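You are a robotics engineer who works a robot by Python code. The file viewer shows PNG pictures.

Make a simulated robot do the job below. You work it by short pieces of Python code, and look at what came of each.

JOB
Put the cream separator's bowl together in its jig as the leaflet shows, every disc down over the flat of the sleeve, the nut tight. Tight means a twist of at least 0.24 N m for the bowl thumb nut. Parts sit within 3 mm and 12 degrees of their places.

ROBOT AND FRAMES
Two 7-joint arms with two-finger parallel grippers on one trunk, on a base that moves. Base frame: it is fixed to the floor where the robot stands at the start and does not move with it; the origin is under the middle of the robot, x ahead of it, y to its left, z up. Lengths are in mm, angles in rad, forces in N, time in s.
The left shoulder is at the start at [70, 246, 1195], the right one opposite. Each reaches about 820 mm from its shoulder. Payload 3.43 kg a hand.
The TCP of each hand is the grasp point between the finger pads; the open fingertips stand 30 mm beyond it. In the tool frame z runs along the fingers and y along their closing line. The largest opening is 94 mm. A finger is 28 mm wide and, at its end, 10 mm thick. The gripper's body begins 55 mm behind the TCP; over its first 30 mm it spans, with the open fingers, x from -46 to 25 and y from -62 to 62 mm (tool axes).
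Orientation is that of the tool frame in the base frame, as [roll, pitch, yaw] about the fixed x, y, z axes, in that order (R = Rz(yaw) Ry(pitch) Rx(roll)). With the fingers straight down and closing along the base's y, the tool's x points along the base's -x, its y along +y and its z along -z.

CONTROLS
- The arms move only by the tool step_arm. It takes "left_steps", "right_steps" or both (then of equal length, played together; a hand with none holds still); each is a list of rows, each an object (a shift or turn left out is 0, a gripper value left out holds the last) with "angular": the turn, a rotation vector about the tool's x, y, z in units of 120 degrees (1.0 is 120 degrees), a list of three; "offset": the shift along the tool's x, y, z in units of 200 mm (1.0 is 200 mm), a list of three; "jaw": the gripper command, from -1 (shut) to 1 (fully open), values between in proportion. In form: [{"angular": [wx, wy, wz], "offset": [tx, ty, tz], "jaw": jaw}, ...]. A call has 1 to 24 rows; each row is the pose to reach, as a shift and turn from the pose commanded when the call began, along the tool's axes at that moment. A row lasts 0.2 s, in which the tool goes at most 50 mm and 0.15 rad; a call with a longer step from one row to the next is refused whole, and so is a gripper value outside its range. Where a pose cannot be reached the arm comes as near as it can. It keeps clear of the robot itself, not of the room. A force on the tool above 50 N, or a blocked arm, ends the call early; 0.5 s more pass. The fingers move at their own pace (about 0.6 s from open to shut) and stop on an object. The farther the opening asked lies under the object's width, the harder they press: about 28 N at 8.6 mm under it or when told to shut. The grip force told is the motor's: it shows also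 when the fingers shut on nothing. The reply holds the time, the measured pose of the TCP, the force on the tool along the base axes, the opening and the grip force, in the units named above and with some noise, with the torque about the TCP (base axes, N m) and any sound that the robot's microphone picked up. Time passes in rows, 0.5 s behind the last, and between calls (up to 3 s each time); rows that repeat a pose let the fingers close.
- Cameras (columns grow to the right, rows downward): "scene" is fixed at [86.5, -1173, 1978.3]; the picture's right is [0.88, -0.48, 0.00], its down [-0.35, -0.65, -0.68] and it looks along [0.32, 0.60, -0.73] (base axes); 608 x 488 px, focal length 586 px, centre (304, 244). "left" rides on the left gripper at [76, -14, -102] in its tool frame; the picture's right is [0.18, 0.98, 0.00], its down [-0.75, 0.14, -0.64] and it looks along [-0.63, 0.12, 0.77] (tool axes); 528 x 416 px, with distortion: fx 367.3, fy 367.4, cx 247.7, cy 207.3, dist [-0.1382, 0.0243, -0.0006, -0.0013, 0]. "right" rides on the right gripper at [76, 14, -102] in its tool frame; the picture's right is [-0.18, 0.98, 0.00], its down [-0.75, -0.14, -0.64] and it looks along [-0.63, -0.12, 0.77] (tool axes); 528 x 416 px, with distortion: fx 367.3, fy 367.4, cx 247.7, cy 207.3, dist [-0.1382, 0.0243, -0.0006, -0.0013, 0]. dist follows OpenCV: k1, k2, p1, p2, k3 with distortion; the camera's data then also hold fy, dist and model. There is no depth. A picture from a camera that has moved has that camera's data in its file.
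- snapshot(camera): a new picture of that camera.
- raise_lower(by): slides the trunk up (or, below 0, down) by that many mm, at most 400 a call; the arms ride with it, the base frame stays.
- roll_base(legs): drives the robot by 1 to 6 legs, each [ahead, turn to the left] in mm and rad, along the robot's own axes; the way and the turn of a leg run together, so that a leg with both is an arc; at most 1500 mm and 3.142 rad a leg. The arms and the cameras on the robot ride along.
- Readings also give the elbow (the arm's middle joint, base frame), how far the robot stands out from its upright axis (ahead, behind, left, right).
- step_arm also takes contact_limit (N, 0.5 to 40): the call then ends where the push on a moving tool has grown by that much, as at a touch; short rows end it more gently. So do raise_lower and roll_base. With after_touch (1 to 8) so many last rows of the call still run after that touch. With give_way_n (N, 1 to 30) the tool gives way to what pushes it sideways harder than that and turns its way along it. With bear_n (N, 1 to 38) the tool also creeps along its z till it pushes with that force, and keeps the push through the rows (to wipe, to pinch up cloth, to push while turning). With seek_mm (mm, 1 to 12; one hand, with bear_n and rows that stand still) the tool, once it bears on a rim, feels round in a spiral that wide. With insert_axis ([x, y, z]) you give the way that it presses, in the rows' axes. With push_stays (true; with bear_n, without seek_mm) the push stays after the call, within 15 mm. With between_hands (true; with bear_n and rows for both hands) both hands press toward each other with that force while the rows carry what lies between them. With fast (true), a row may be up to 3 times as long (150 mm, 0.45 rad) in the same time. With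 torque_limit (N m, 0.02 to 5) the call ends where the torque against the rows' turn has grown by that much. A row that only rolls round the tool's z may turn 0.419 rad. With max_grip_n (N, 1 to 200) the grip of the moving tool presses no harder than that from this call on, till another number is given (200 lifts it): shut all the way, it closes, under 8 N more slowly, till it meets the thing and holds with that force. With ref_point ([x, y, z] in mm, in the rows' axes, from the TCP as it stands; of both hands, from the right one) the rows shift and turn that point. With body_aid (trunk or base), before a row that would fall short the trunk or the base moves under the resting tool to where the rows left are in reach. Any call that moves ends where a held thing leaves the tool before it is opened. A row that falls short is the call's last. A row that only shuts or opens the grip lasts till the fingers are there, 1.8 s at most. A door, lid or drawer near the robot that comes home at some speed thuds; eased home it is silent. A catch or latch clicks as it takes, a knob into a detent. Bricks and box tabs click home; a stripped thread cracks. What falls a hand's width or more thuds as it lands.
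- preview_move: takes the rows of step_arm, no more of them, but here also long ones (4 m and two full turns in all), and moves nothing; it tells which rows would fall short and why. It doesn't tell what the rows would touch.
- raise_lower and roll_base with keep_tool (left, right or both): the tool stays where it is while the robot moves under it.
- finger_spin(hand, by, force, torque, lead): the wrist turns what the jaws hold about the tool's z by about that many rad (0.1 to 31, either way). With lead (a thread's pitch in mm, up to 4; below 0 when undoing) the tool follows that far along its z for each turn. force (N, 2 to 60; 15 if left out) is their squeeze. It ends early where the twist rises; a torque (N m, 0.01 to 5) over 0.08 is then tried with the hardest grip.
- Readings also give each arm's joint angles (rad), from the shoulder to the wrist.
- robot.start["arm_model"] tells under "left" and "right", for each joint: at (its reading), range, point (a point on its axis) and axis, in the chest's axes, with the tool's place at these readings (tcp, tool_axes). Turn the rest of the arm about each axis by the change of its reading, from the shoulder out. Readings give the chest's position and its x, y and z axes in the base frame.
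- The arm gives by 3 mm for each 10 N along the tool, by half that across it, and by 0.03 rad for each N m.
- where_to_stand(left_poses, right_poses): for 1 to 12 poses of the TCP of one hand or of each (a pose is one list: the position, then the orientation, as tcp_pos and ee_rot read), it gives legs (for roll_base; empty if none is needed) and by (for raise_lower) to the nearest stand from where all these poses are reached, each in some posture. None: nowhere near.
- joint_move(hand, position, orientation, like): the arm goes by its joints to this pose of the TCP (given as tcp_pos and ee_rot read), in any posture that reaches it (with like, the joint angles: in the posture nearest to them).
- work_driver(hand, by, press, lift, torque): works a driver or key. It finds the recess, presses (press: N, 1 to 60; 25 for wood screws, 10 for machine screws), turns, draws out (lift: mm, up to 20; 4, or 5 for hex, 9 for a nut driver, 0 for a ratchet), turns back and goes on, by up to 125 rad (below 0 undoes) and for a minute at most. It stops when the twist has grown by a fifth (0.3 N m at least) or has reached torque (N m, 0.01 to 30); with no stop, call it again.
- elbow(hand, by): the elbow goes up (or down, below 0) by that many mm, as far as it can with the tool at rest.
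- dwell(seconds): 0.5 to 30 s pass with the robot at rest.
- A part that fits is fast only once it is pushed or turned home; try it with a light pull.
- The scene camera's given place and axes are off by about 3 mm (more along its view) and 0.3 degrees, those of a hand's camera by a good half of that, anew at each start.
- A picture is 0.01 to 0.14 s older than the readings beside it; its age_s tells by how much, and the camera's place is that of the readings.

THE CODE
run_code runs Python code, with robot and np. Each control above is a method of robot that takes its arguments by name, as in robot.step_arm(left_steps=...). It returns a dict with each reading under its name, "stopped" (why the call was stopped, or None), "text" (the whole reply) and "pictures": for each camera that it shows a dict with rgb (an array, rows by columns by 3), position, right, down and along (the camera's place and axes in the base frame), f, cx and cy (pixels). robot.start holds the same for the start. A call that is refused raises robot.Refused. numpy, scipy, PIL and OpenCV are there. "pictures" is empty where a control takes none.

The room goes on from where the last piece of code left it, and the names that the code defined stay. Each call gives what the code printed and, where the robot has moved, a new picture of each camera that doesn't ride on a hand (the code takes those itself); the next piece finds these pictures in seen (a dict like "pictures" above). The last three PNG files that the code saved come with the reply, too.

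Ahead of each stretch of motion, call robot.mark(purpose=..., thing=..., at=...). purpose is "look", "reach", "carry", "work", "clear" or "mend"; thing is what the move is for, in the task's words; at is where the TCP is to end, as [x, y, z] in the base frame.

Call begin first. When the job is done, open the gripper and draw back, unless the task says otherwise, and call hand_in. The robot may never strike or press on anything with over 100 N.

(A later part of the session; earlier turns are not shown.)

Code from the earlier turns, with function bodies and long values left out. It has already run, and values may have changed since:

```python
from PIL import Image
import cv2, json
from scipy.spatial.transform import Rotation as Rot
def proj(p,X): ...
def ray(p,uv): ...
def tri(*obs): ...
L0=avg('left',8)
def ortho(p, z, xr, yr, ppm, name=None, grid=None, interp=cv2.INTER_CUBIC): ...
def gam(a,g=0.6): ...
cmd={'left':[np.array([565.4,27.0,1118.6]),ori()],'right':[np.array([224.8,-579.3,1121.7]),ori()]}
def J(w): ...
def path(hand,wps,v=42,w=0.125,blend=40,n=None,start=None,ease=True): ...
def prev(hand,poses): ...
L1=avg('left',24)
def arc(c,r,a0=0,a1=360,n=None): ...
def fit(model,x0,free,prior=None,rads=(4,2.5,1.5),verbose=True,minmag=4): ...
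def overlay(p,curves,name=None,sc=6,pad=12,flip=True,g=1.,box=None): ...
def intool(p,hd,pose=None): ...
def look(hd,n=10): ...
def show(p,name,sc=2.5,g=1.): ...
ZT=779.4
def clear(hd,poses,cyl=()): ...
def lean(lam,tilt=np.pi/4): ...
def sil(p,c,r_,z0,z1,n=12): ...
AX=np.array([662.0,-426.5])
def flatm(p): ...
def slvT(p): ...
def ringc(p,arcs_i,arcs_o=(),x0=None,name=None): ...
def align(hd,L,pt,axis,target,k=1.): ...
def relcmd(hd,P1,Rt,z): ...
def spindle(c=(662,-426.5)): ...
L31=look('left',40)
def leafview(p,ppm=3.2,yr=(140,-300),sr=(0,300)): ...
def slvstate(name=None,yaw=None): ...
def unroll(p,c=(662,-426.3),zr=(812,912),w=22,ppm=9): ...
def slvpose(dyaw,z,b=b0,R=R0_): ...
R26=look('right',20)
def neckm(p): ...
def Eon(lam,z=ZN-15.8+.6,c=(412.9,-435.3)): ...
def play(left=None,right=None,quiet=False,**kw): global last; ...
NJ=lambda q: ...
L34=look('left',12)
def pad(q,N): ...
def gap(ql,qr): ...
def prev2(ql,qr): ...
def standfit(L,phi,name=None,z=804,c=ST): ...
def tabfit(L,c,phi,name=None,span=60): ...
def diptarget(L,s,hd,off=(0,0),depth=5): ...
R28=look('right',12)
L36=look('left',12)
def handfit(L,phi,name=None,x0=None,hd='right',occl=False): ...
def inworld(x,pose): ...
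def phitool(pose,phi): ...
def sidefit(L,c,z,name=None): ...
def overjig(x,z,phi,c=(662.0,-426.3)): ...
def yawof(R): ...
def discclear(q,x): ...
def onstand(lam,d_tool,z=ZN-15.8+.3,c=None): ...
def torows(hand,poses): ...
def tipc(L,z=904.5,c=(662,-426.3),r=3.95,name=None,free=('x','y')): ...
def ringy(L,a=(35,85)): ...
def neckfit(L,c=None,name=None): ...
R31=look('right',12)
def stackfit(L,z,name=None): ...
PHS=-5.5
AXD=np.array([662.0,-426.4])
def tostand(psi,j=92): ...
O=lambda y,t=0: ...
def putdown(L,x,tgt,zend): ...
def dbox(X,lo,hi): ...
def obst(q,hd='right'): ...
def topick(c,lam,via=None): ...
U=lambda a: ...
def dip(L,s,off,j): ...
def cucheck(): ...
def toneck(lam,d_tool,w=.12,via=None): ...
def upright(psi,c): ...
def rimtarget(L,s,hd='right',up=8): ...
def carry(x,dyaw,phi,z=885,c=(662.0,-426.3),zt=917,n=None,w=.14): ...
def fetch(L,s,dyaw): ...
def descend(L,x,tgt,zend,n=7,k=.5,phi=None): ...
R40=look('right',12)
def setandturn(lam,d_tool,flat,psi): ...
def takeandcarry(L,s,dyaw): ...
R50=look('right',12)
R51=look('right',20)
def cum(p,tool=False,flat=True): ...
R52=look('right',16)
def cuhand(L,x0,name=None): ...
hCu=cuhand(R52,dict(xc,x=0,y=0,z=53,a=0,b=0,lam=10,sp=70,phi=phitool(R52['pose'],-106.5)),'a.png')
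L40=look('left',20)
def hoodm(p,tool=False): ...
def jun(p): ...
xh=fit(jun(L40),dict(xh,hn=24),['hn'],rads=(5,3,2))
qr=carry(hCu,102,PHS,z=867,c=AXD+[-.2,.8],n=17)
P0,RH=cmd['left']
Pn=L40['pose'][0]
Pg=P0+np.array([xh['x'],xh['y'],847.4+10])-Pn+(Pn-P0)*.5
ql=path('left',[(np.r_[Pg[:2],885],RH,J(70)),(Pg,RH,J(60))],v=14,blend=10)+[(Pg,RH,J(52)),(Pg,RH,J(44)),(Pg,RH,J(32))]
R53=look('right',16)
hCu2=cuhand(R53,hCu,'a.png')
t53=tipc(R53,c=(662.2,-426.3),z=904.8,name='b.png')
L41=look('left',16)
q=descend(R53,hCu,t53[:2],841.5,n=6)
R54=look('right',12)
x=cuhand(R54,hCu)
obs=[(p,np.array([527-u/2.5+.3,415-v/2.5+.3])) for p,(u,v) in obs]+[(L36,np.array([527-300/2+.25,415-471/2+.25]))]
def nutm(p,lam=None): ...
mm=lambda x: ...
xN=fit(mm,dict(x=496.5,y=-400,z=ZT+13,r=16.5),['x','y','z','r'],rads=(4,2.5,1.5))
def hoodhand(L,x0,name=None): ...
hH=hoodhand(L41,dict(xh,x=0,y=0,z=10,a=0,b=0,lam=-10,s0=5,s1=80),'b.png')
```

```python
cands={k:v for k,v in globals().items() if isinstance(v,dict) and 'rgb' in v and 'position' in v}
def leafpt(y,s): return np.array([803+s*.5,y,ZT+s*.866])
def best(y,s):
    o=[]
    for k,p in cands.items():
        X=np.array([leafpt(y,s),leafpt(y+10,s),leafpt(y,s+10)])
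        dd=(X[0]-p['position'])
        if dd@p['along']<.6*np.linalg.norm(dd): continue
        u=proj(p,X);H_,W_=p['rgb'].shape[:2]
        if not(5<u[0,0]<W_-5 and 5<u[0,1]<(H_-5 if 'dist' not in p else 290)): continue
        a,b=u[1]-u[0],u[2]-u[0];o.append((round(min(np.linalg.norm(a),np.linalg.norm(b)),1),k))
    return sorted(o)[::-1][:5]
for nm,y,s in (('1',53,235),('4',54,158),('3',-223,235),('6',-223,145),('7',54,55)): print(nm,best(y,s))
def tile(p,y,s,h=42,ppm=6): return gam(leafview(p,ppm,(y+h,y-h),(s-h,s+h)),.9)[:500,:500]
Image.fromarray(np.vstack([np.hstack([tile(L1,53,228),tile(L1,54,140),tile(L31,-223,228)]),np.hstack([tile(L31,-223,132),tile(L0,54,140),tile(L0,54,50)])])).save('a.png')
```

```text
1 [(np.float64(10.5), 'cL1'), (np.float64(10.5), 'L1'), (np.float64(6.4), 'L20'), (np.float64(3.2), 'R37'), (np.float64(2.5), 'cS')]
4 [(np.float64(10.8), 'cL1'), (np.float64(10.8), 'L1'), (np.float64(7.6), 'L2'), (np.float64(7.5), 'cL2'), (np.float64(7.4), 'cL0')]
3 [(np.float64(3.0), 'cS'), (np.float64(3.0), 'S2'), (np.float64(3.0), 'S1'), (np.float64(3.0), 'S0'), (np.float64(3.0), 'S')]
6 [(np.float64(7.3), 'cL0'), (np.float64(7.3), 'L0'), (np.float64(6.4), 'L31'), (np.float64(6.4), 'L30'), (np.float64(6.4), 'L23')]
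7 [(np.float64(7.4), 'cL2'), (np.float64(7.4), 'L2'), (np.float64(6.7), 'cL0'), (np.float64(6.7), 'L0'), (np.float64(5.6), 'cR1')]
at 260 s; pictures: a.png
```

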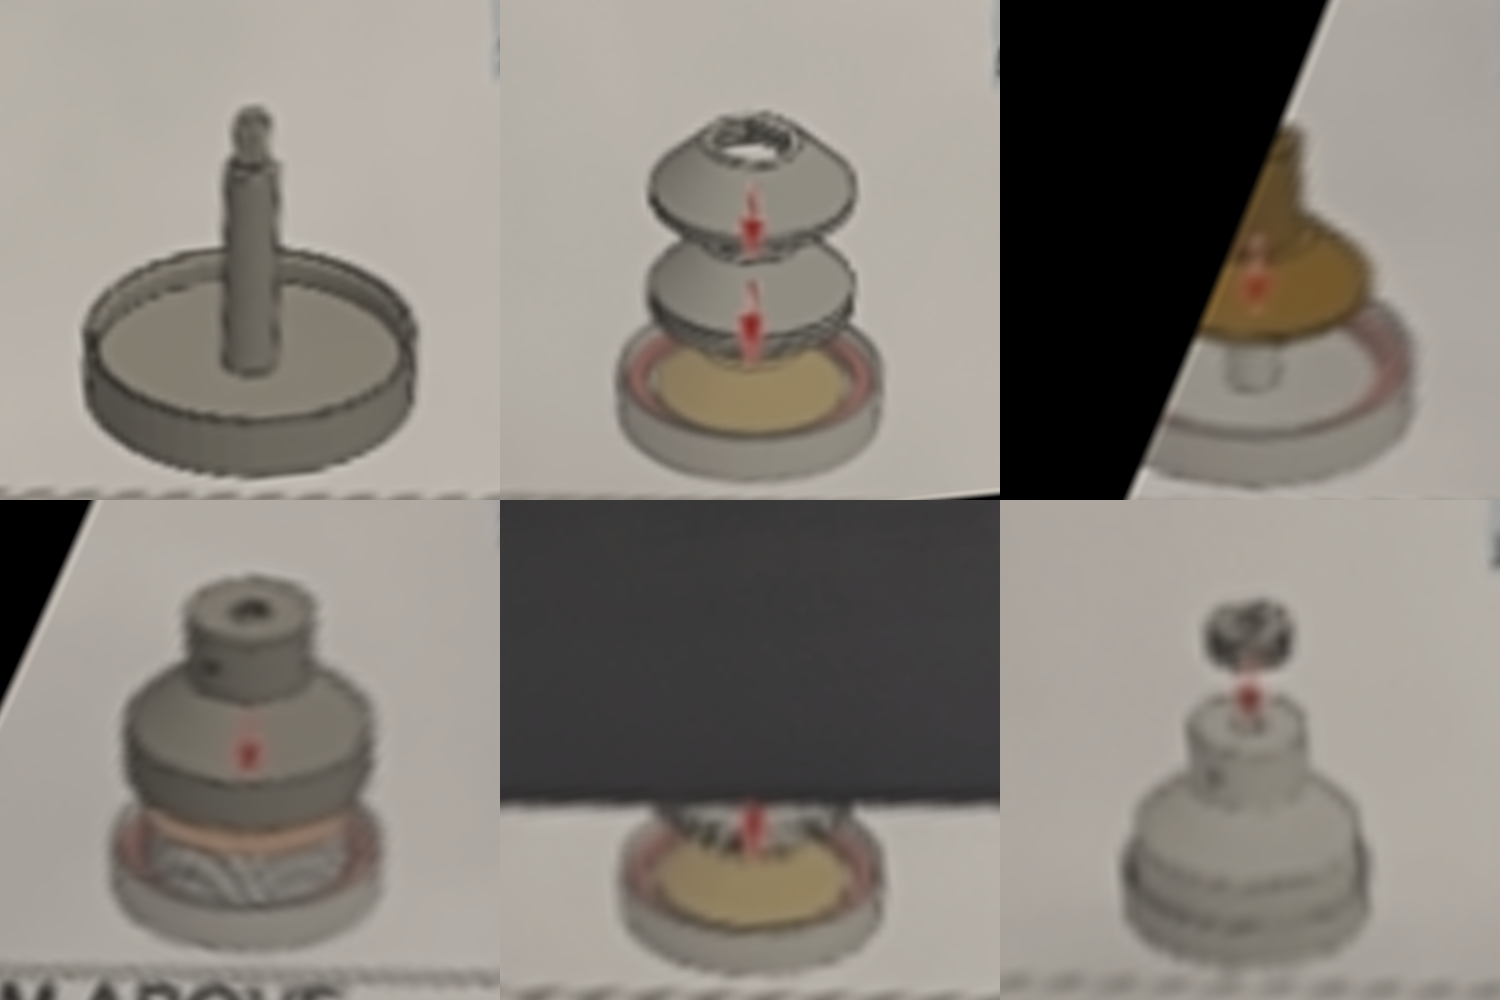

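```python
u=np.array([527-590/2+.25,415-629/2+.25]);d=np.ravel(ray(L41,u));o=L41['position'];c=np.array([441.69,247.1])
ts=np.linspace(80,200,2400);X=o+ts[:,None]*d/np.linalg.norm(d);i=np.argmax(np.linalg.norm(X[:,:2]-c,axis=1)<23.2);out_ang=np.degrees(np.arctan2(*(X[i,:2]-c)[::-1]))%360;print(X[i],out_ang)
yawH=180-out_ang-.5
ht=np.array([hH['x'],hH['y'],hH['z']])
def hoodpose(zb,c=(662.0,-426.2),yaw=None):
    R=O(yawH if yaw is None else yaw);return (np.array([c[0],c[1],zb+68])-R@ht,R,None)
P0,R0_=cmd['left']
ql=NJ(path('left',[(P0+[0,0,45],R0_,None),hoodpose(870,(490,110),yawH*.2),hoodpose(905,(550,-110),yawH*.5),hoodpose(925),hoodpose(847)],v=44,blend=35))
P0,R0_=cmd['right'];Rp=lean(241)
qr=[(P0,R0_,J(50)),(P0+[0,0,2],R0_,J(62))]+path('right',[(P0+[0,0,62],R0_,J(70)),(np.array([570,-590,930.]),Rp,J(84))],v=36,w=.12,blend=22,start=(P0+[0,0,2],R0_,J(62)))
print(len(ql),len(qr),gap(ql,qr));obst(qr[5:]);clear('left',ql,[((631,88),25,181)])
o=np.array([p+R@ht for p,R,j in ql]);print(np.round([np.linalg.norm(o[:,:2]-AX,axis=1),o[:,2]-68,np.linalg.norm(o[:,:2]-[631,88],axis=1)]))
prev2(ql,qr)
NUT=np.array([493.9,-403.6])
for yn in (-12,-45):
    prev('left',ql[::2]+[hoodpose(823),(np.r_[AX,960],O(-12),None),(np.r_[NUT+[40,0],900],O(yn),None),(np.r_[NUT,811],O(yn),None),(np.r_[NUT,900],O(yn),None),(np.r_[AX,950],O(0),None),(np.r_[AX,920],O(0),None)])
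```

```text
[419.89 239.2  833.74] 199.9192134982823
21 12 [577. 558. 518. 479. 456. 441. 424. 407. 392. 377. 358. 331. 298. 267. 239. 212. 181. 152. 129. 123. 114.]
gears,crank,leaflet,jig,spindle,nut [114. 167. 134.  83.  35. 148.]
min clear: leaflet1, leaflet2, table, body-table, cyl [197.4 123.8  69.7 154.7  73.2]
[[710. 691. 650. 610. 569. 528. 486. 445. 403. 362. 320. 278. 235. 193. 151. 109.  67.  25.   0.   0.   0.]
 [802. 831. 844. 856. 867. 875. 882. 888. 895. 901. 906. 908. 911. 913. 916. 919. 921. 923. 893. 862. 847.]
 [249. 232. 200. 170. 146. 132. 132. 144. 166. 194. 226. 260. 296. 334. 372. 412. 451. 491. 515. 515. 515.]]
every row is in reach
left hand would fall short: row 9, 10, 11, 12, 13, 14, 15, 17, 18 (row 9: the arm would meet the robot's body; short by 41.0 mm and 0.017 rad; the last pose is in reach with the trunk moved by -250.0 mm; with body_aid the robot looks for a place from which the rows are in reach)
left hand would fall short: row 9, 10, 11, 12, 13, 14, 17, 18 (row 9: the arm would meet the robot's body; short by 41.0 mm and 0.017 rad; the last pose is in reach with the trunk moved by -250.0 mm; with body_aid the robot looks for a place from which the rows are in reach)
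at 260 s; pictures: scene
```

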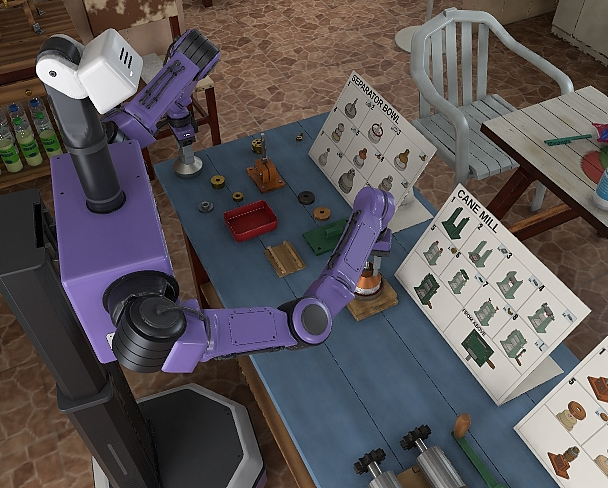

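```python
P0,R0_=cmd['left']
ql=NJ(path('left',[(P0+[0,0,45],R0_,None),hoodpose(870,(490,110),yawH*.2),hoodpose(908,(550,-110),yawH*.5),hoodpose(930),hoodpose(895)],v=44,blend=35,ease=True))
ql+=[hoodpose(z) for z in (876,859,850,847)]
print(len(ql));o=np.array([p+R@ht for p,R,j in ql]);print(np.round([np.linalg.norm(o[:,:2]-AX,axis=1),o[:,2]-68]))
for yn in (-20,-45):
    a=ql[::2]+[hoodpose(823),(np.r_[AX,960],O(-20),None),(np.r_[NUT+[40,0],900],O(yn),None),(np.r_[NUT,811],O(yn),None),(np.r_[NUT,900],O(yn),None),(np.r_[AX,950],O(0),None),(np.r_[AX,920],O(0),None)]
    prev2(a,qr[::2]+[qr[-1]])
```

```text
24
[[710. 690. 650. 609. 568. 526. 484. 442. 400. 359. 316. 274. 231. 189. 147. 104.  62.  19.   0.   0.   0.   0.   0.   0.]
 [802. 832. 844. 856. 868. 876. 883. 890. 897. 904. 909. 912. 915. 918. 920. 923. 926. 929. 910. 895. 876. 859. 850. 847.]]
every row is in reach
every row is in reach
at 260 s; pictures: scene
```

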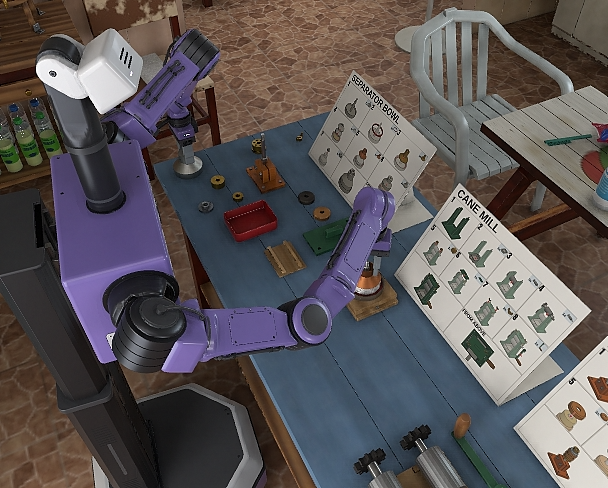

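```python
robot.mark(purpose='clear',thing='copper top disc',at=[570,-590,930])
r=play(right=qr)
R55=look('right',30);show(R55,'a.png',2,.8)
cur=[arc((662.3,-426.3,z),r_,150,330,40) for z,r_ in ((828.5,49.5),(844.4,38.5),(883.5,18),(904.8,4))]
uv=np.vstack([proj(R55,c) for c in cur]);x0_,y0_=(uv.min(0)-14).astype(int);x1_,y1_=(uv.max(0)+14).astype(int)
im=cv2.resize(gam(R55['rgb'][y0_:y1_,x0_:x1_],.9),None,fx=7,fy=7,interpolation=cv2.INTER_CUBIC)[::-1,::-1].copy();Image.fromarray(im).save('b.png')
overlay(R55,cur,'c.png',5,14);
```

```text
right tcp [ 569.6 -591.1  930.8] cmd [ 570. -590.  930.] yaw 1.064 z [ 346.  617. -707.] F [-0.5, 0.2, 0.1] T [0.01, -0.01, -0.02] w 83.4 g 0.0
t 263.3 stopped: None ["right joints allow a turn about the tool's z of: [3.491, -2.618]"]
right fused-cmd [-0.86 -0.55  1.31] [-1.74 -3.43 -1.71]
at 263 s; pictures: scene, a.png, b.png, c.png
```

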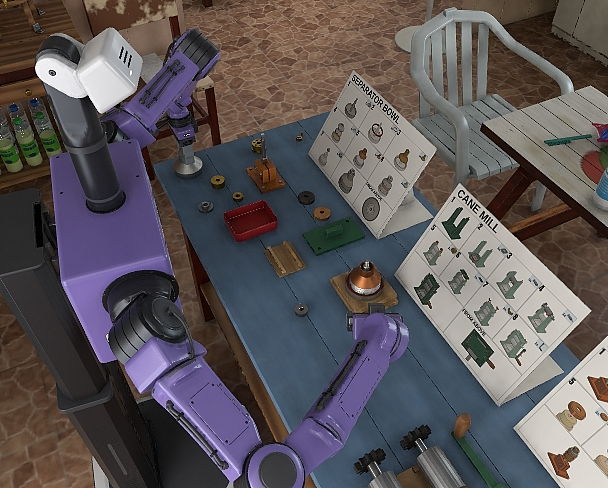

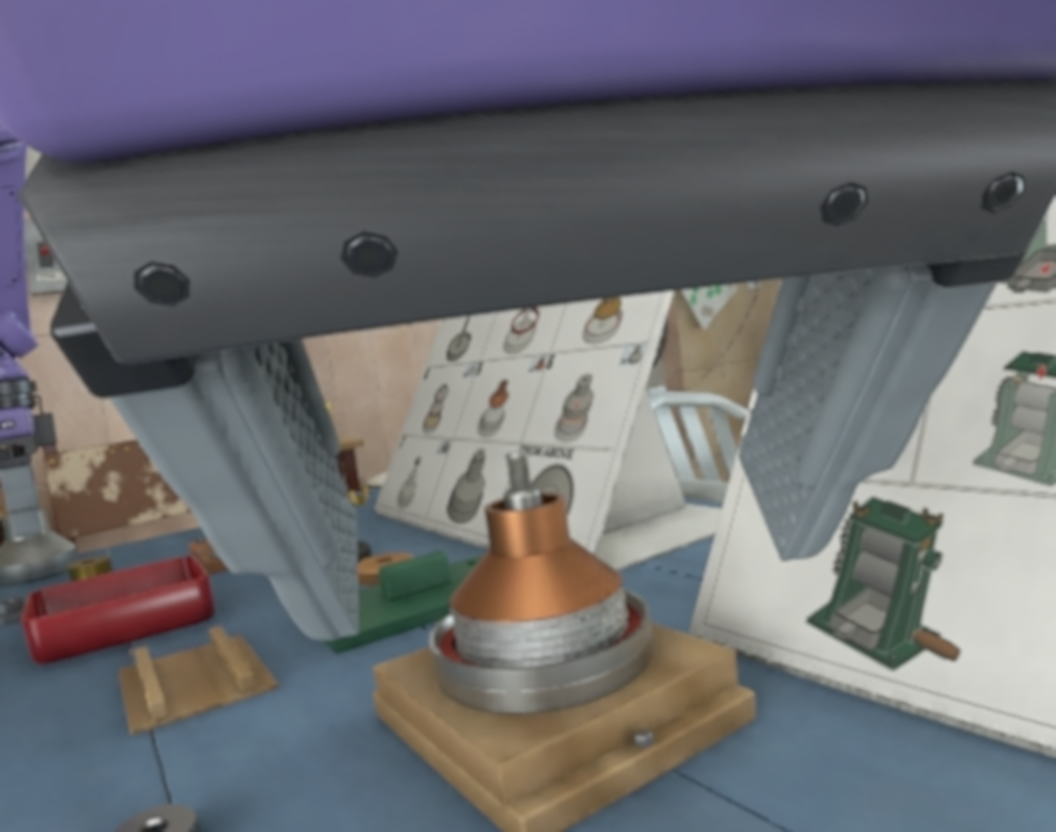

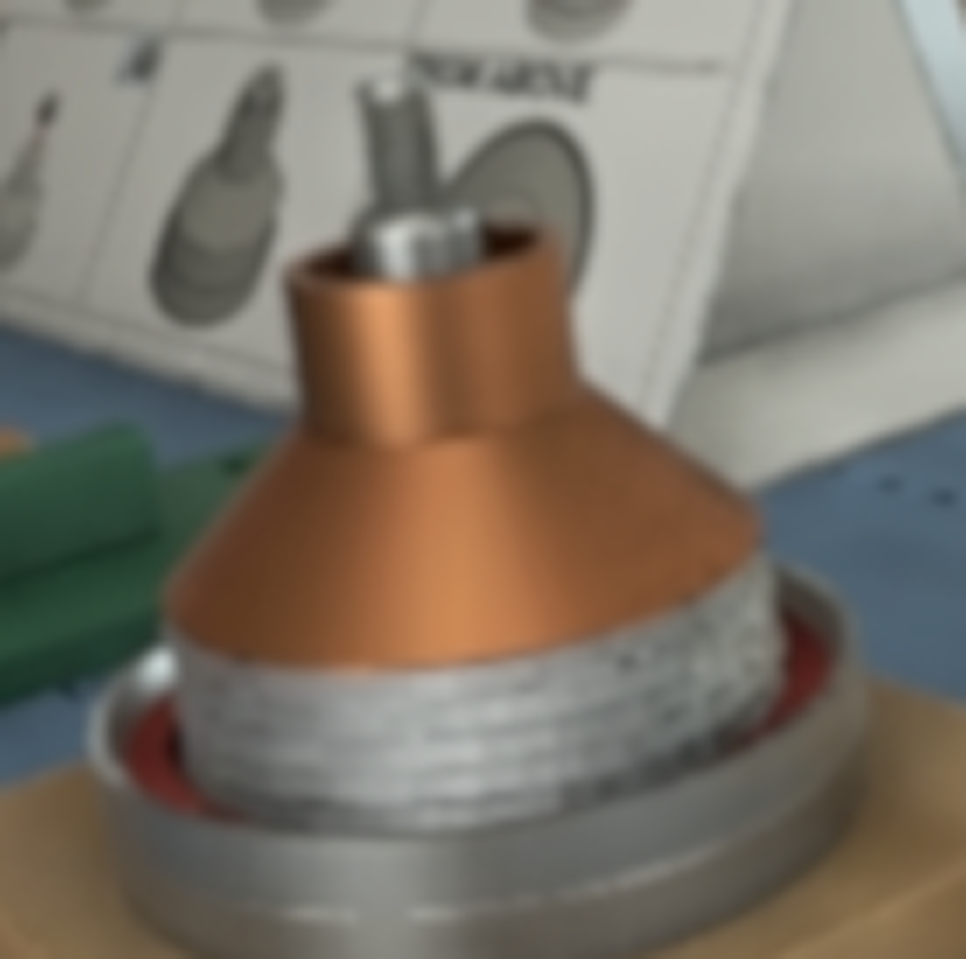

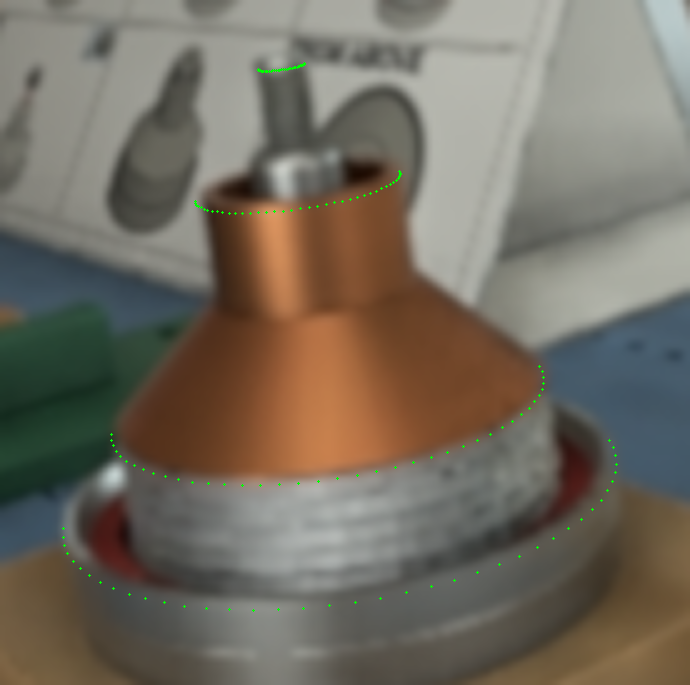

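```python
prev('left',ql)
robot.mark(purpose='carry',thing='hood',at=[662,-426,900])
r=play(left=ql);print(r['left_joint angles'])
L42=look('left',20);show(L42,'a.png',2.5,.7)
hH2=hoodhand(L42,hH);print(inworld(dict(hH2,phi=0),L42['pose']))
R56=look('right',20);show(R56,'b.png',2,.8)
```

```text
every row is in reach
left tcp [ 662.6 -427.6  924.1] cmd [ 662.23 -426.6   924.3 ] yaw -0.357 z [   -0.    -6. -1000.] F [0.3, -0.3, -2.7] T [0.01, 0.02, -0.02] w 43.7 g 27.6
t 268.5 stopped: None ["left joints allow a turn about the tool's z of: [4.189, -1.047]"]
[1.983, -0.255, 0.442, 1.044, -0.054, -1.141, 0.73]
left fused-cmd [-0.26 -1.63 -0.74] [-5.9   0.58  0.83]
{'x': 0.35, 'y': 0.3, 'z': 9.5, 'a': 0.15, 'b': -0.09} rms 0.50 n 114
(array([ 661.73, -427.88,  914.05]), array([0.  , 0.01, 1.  ]), np.float64(159.62960904950373))
right fused-cmd [-0.65 -1.37 -0.24] [-1.59 -1.71 -1.27]
at 268 s; pictures: scene, a.png, b.png
```

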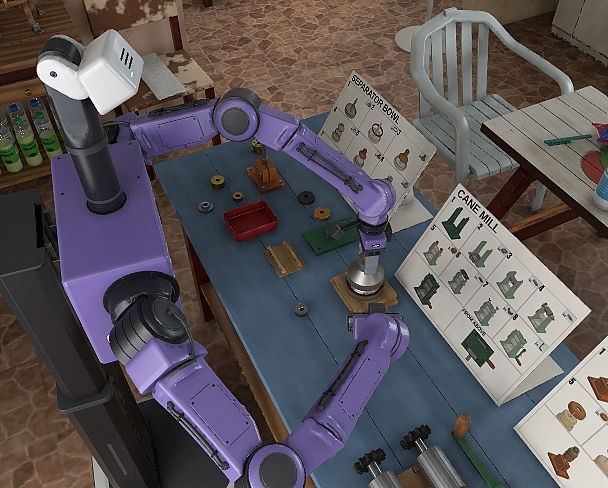

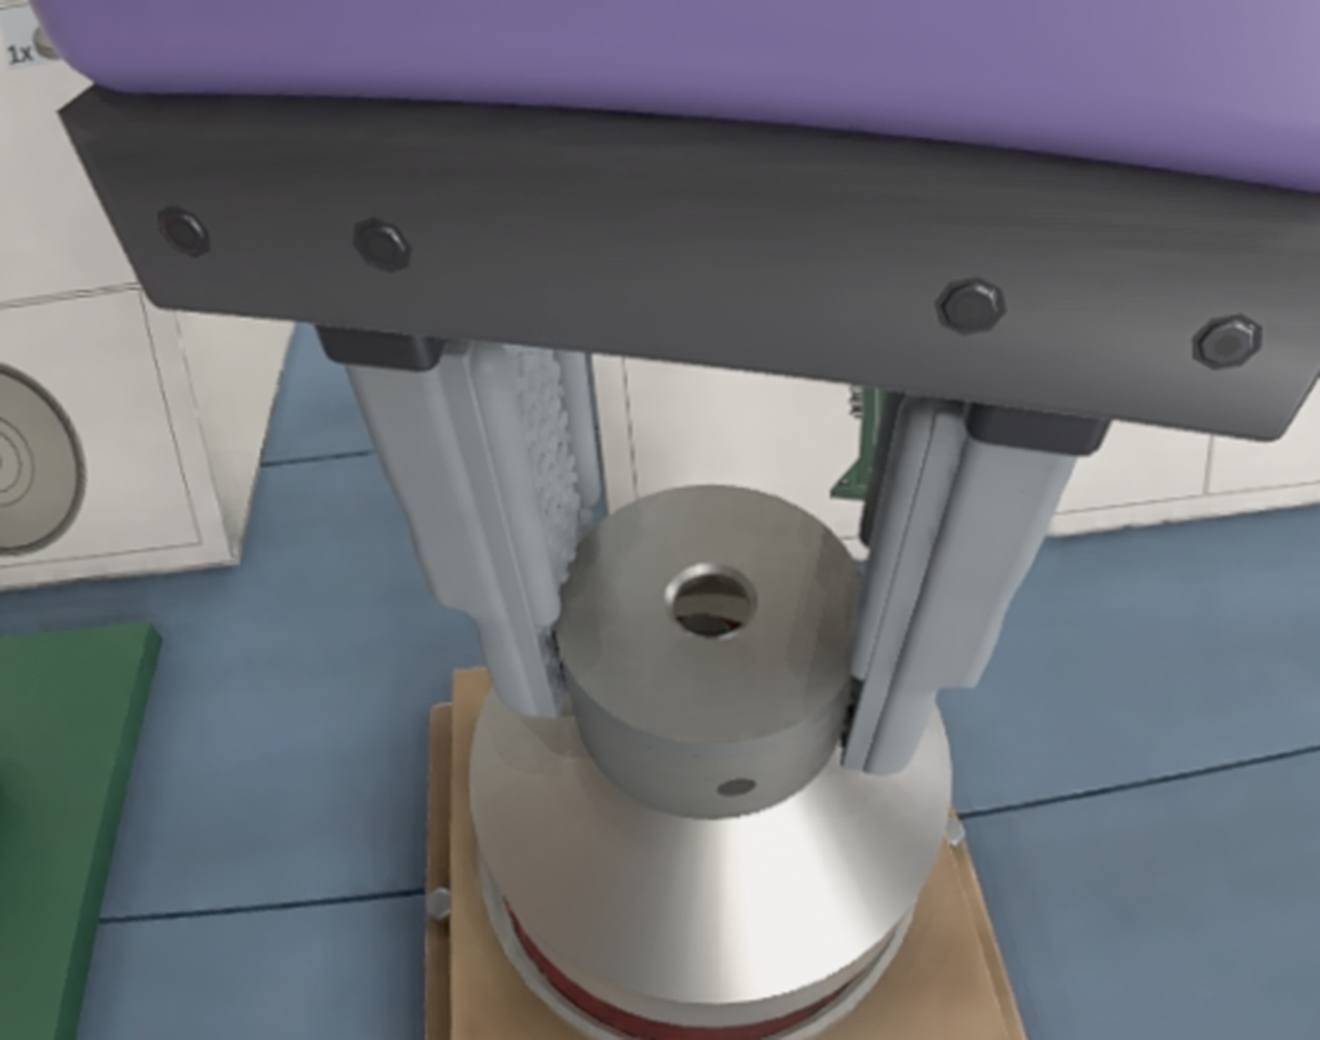

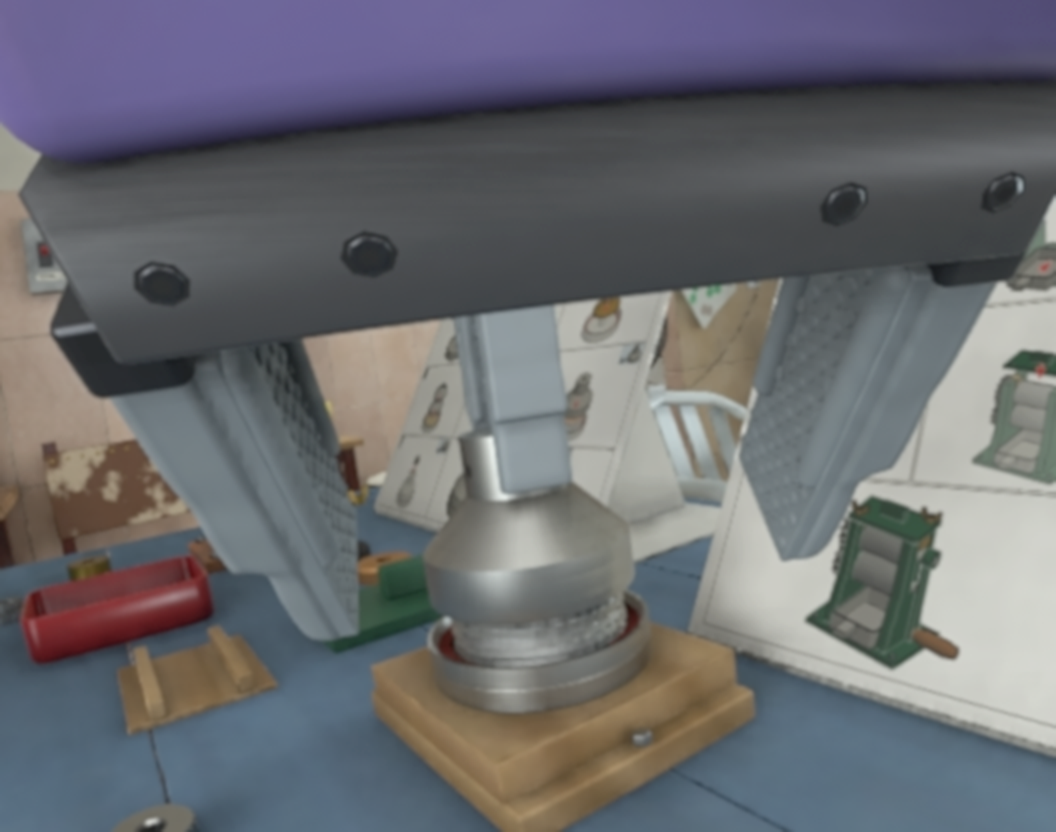

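```python
def dishm(p,arcs):
    return lambda x:[(p,arc((x['x'],x['y'],828.3),x['ro'],a0,a1,int(abs(a1-a0)/2)),dict(minmag=2)) for a0,a1 in arcs]
for p in (R31,R40,R50):
    d=p['position'][:2]-AX;l=np.degrees(np.arctan2(d[1],d[0]))
    fit(dishm(p,[(l-80,l-25),(l+25,l+80)]),dict(x=662.6,y=-426.3,ro=49.5),['x','y','ro'],rads=(2.5,1.5))
d=L42['position'][:2]-AX;l=np.degrees(np.arctan2(d[1],d[0]));print(l)
m=dishm(L42,[(l-85,l-38),(l+33,l+75)])
xd=fit(m,dict(x=662,y=-426.5,ro=49.5),['x','y'],rads=(3,2,1.5))
overlay(L42,[c[1] for c in m(xd)]+[arc((xd['x'],xd['y'],828.3),47,l-70,l+70)],'a.png',7,12,g=.8)
def sm(x):
    a=sil(R56,(x['hx'],x['hy']),x['R'],849,861,10);b=sil(R56,(x['dx'],x['dy']),x['ro'],815,826,10)
    return [(R56,a[0],dict(minmag=2)),(R56,a[1],dict(minmag=2)),(R56,b[0],dict(minmag=2)),(R56,b[1],dict(minmag=2))]
xs=fit(sm,dict(hx=662.5,hy=-427,R=45.8,dx=662.5,dy=-427,ro=49.5),['hx','R','dx','ro'],rads=(3,2,1.5))
overlay(R56,[c[1] for c in sm(xs)],'b.png',8,12)
u=proj(L42,np.array([[661.7,-427.9,914.]]))[0].astype(int)
Image.fromarray(cv2.resize(gam(L42['rgb'][u[1]-25:u[1]+25,u[0]-28:u[0]+28],.5),None,fx=14,fy=14,interpolation=cv2.INTER_CUBIC)[::-1,::-1].copy()).save('c.png')
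```

```text
{'x': 662.67, 'y': -426.33, 'ro': 49.51} rms 0.50 n 49
{'x': 662.37, 'y': -426.09, 'ro': 49.38} rms 0.42 n 53
{'x': 662.71, 'y': -426.09, 'ro': 49.45} rms 0.62 n 50
169.4036142851212
{'x': 661.63, 'y': -426.81} rms 0.34 n 44
{'hx': 661.35, 'R': 45.36, 'dx': 661.98, 'ro': 49.03} rms 0.49 n 37
at 268 s; pictures: a.png, b.png, c.png
```

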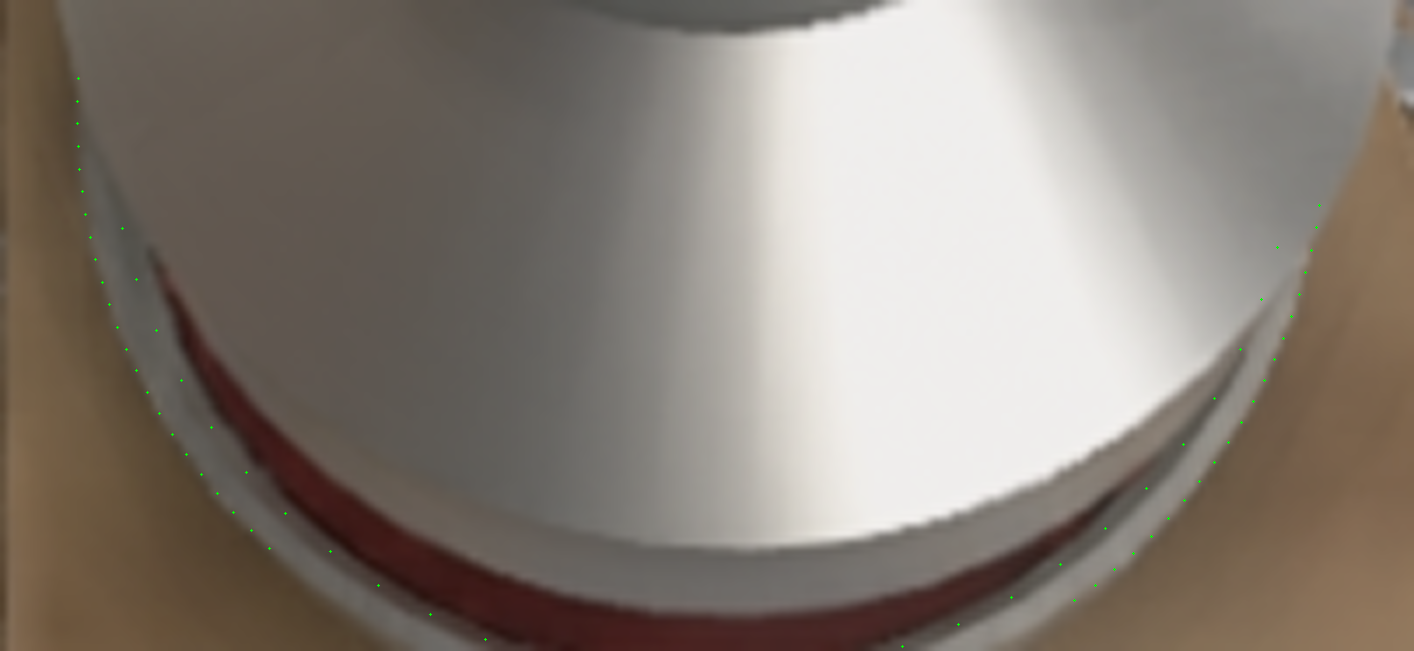

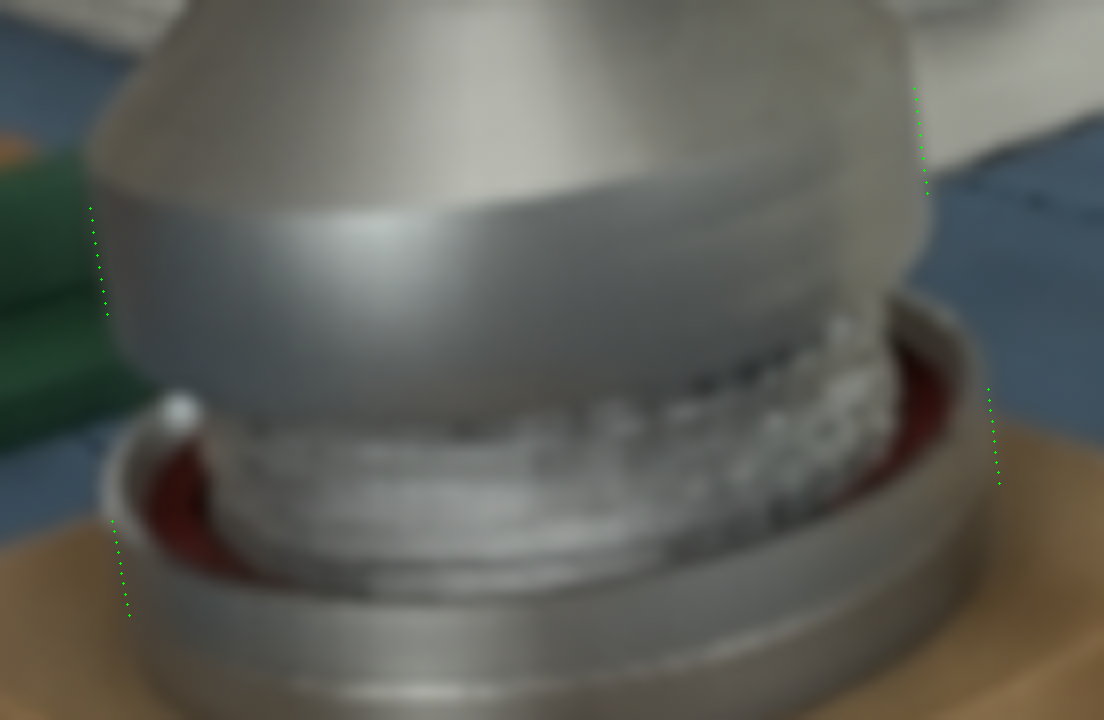

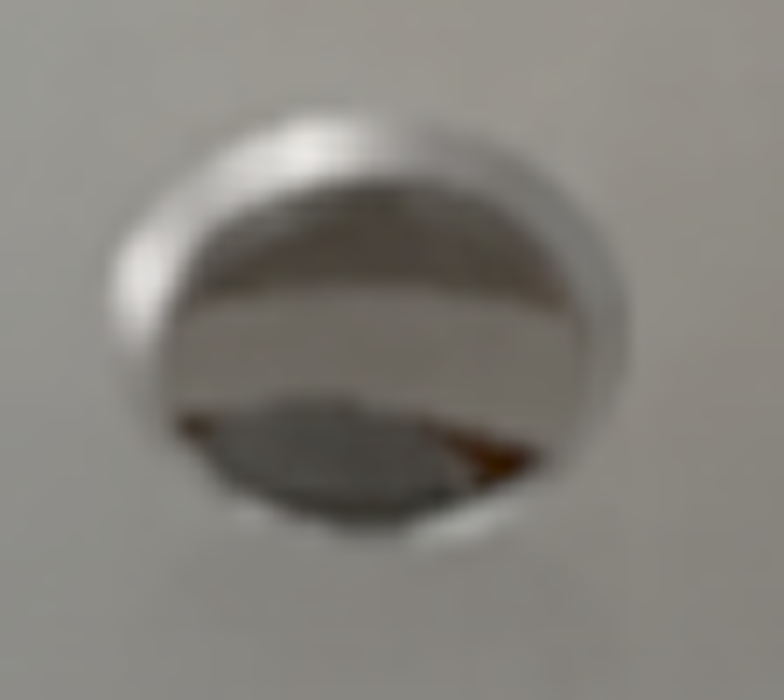

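```python
P0,R0_=cmd['left'];Rn_=Rot.from_rotvec([.005,0,0]).as_matrix()@R0_
top=P0+R0_@ht+[.4,1.0,0]
q=[(top+[0,0,d]-Rn_@ht,Rn_,None) for d in (-2,-6,-10,-14,-18,-22,-26,-29)]
r=play(left=q,contact_limit=6)
L43=look('left',20);show(L43,'a.png',2,.7)
hH3=hoodhand(L43,hH);print(inworld(dict(hH3,phi=0),L43['pose']))
R57=look('right',20);show(R57,'b.png',2,.8)
```

```text
!!! ended early
left tcp [ 662.8 -428.1  918.2] cmd [ 662.89 -428.04  917.77] yaw -0.356 z [   -3.     8. -1000.] F [-0.2, 0.7, -2.3] T [0.04, -0.03, 0.03] w 43.7 g 27.2
t 269.9 stopped: stopped in row 4 (left hand): the force on the tool changed by as much as was asked; the commanded pose now lies on the row's line, as far along as the tool got ["left joints allow a turn about the tool's z of: [4.189, -0.873]", "stopped in row 4 (left hand): the force on the tool changed by as much as was asked; the commanded pose now lies on the row's line, as far along as the tool got"]
left fused-cmd [-0.35 -0.24  0.29] [-0.19  0.08  0.35]
{'x': 0.4, 'y': 0.36, 'z': 9.48, 'a': 0.29, 'b': -0.31} rms 0.50 n 114
(array([ 662.25, -427.72,  908.59]), array([-0., -0.,  1.]), np.float64(159.63085029957443))
right fused-cmd [-0.88 -1.26 -0.18] [-1.52 -1.91 -1.19]
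at 270 s; pictures: scene, a.png, b.png
```

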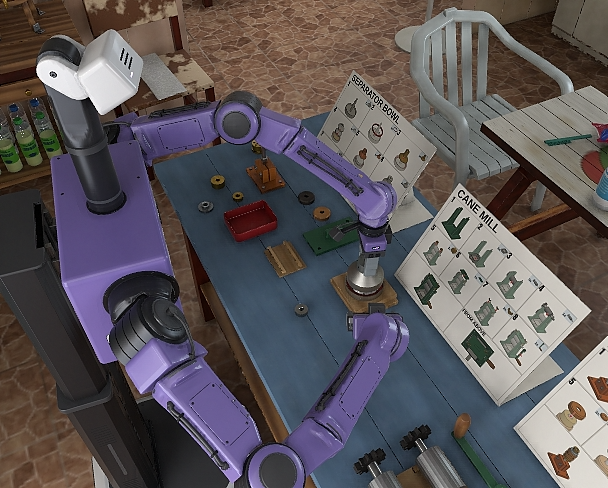

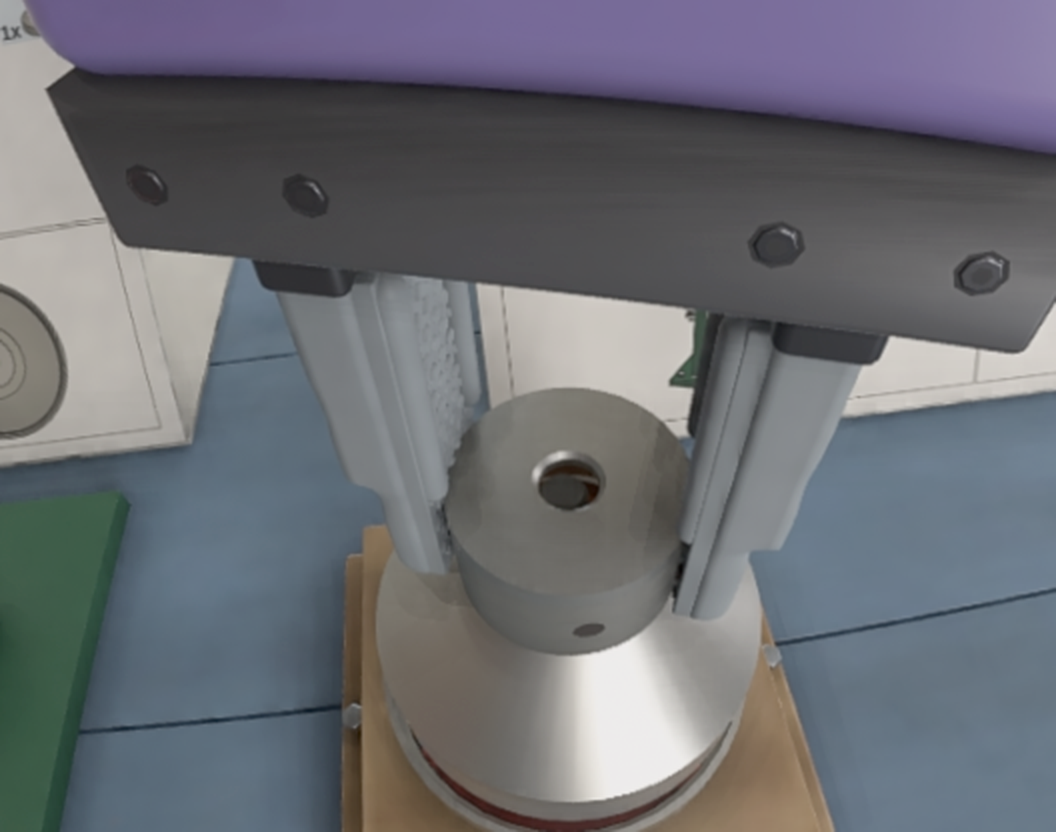

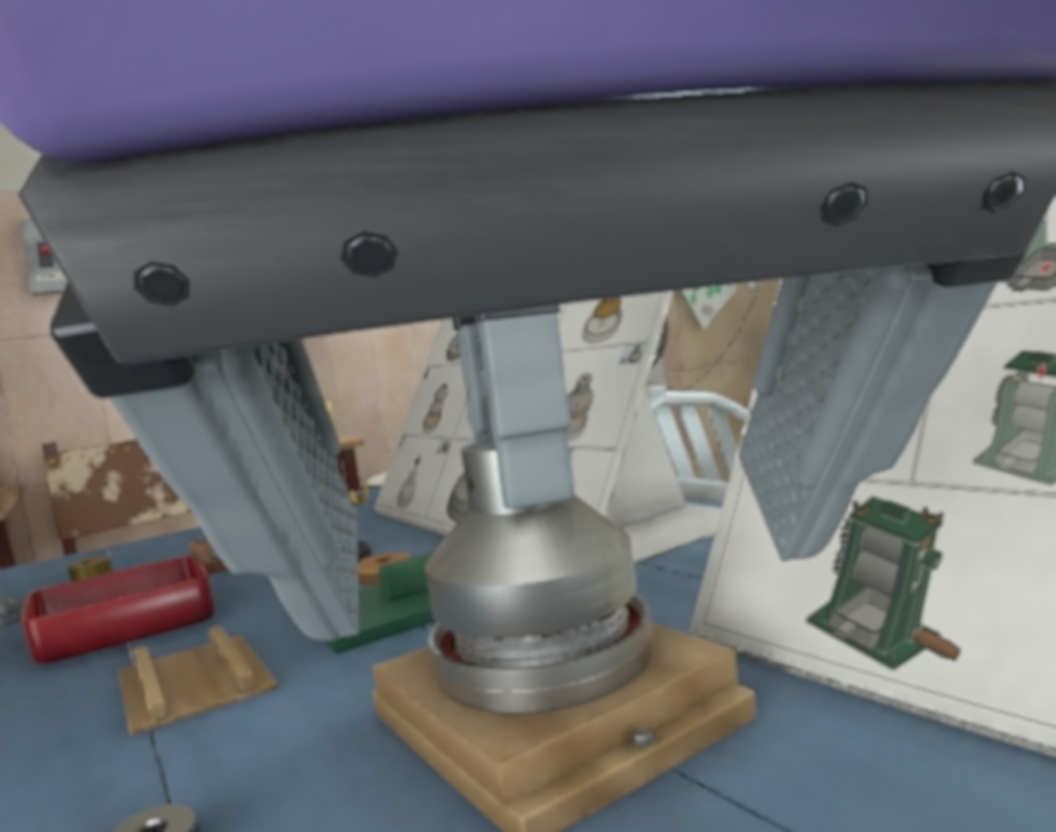

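```python
L44=look('left',40)
cH=inworld(dict(hH3,phi=0),L44['pose'])[0]
im=gam(ortho(L44,904.8,(cH[0]-11,cH[0]+11),(cH[1]-11,cH[1]+11),36),.5).copy()
cv2.circle(im,(396,396),3,(0,255,0),-1);cv2.circle(im,(396,396),int(3.95*36),(0,255,0),1);cv2.circle(im,(396,396),int(5.8*36),(255,0,0),1)
Image.fromarray(im).save('a.png');print(cH)
m=dishm(L44,[(l-85,l-38),(l+33,l+75)]);xd=fit(m,dict(x=662,y=-426.5,ro=49.5),['x','y'],rads=(3,2,1.5))
```

```text
left fused-cmd [-0.35 -0.24  0.29] [-0.19  0.08  0.35]
[ 662.25 -427.72  908.59]
{'x': 662.12, 'y': -426.82} rms 0.33 n 43
at 270 s; pictures: a.png
```

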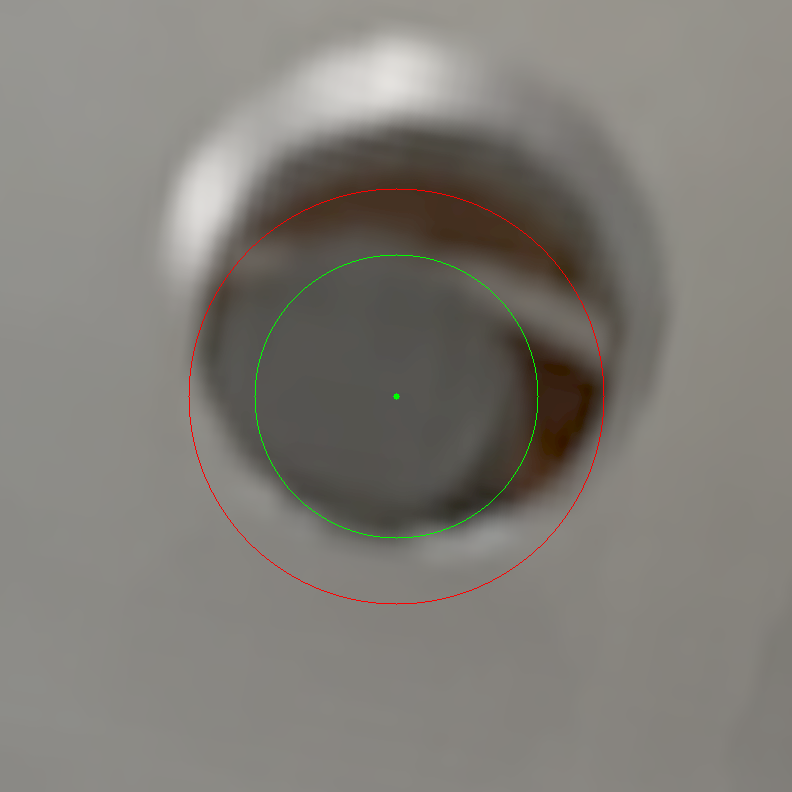

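```python
P0,R0_=cmd['left'];d=np.array([.4,1.6,0])
q=[(P0+d+[0,0,z],R0_,None) for z in (.8,.3,-2,-6,-10,-14,-18,-21,-24)]
r=play(left=q,contact_limit=6)
L45=look('left',20);show(L45,'a.png',2,.7)
hH3=hoodhand(L45,hH);print(inworld(dict(hH3,phi=0),L45['pose']))
R57=look('right',20);show(R57,'b.png',2,.8)
```

```text
!!! ended early
left tcp [ 663.9 -425.5  902.5] cmd [ 663.49 -425.79  902.39] yaw -0.356 z [   -4.     6. -1000.] F [0.8, 1.0, -2.0] T [-0.07, -0.04, 0.02] w 43.7 g 27.8
t 272.3 stopped: stopped in row 9 (left hand): the force on the tool changed by as much as was asked; the commanded pose now lies on the row's line, as far along as the tool got ["left joints allow a turn about the tool's z of: [4.189, -1.047]", "stopped in row 9 (left hand): the force on the tool changed by as much as was asked; the commanded pose now lies on the row's line, as far along as the tool got"]
left fused-cmd [-0.73 -0.17 -0.09] [ 0.64 -0.22 -0.38]
{'x': 0.35, 'y': 0.46, 'z': 9.47, 'a': 0.4, 'b': -0.19} rms 0.68 n 114
(array([ 662.56, -425.34,  892.84]), array([0., 0., 1.]), np.float64(159.57291390118428))
right fused-cmd [-0.69 -1.12  0.08] [-1.29 -1.48 -1.29]
at 272 s; pictures: scene, a.png, b.png
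```

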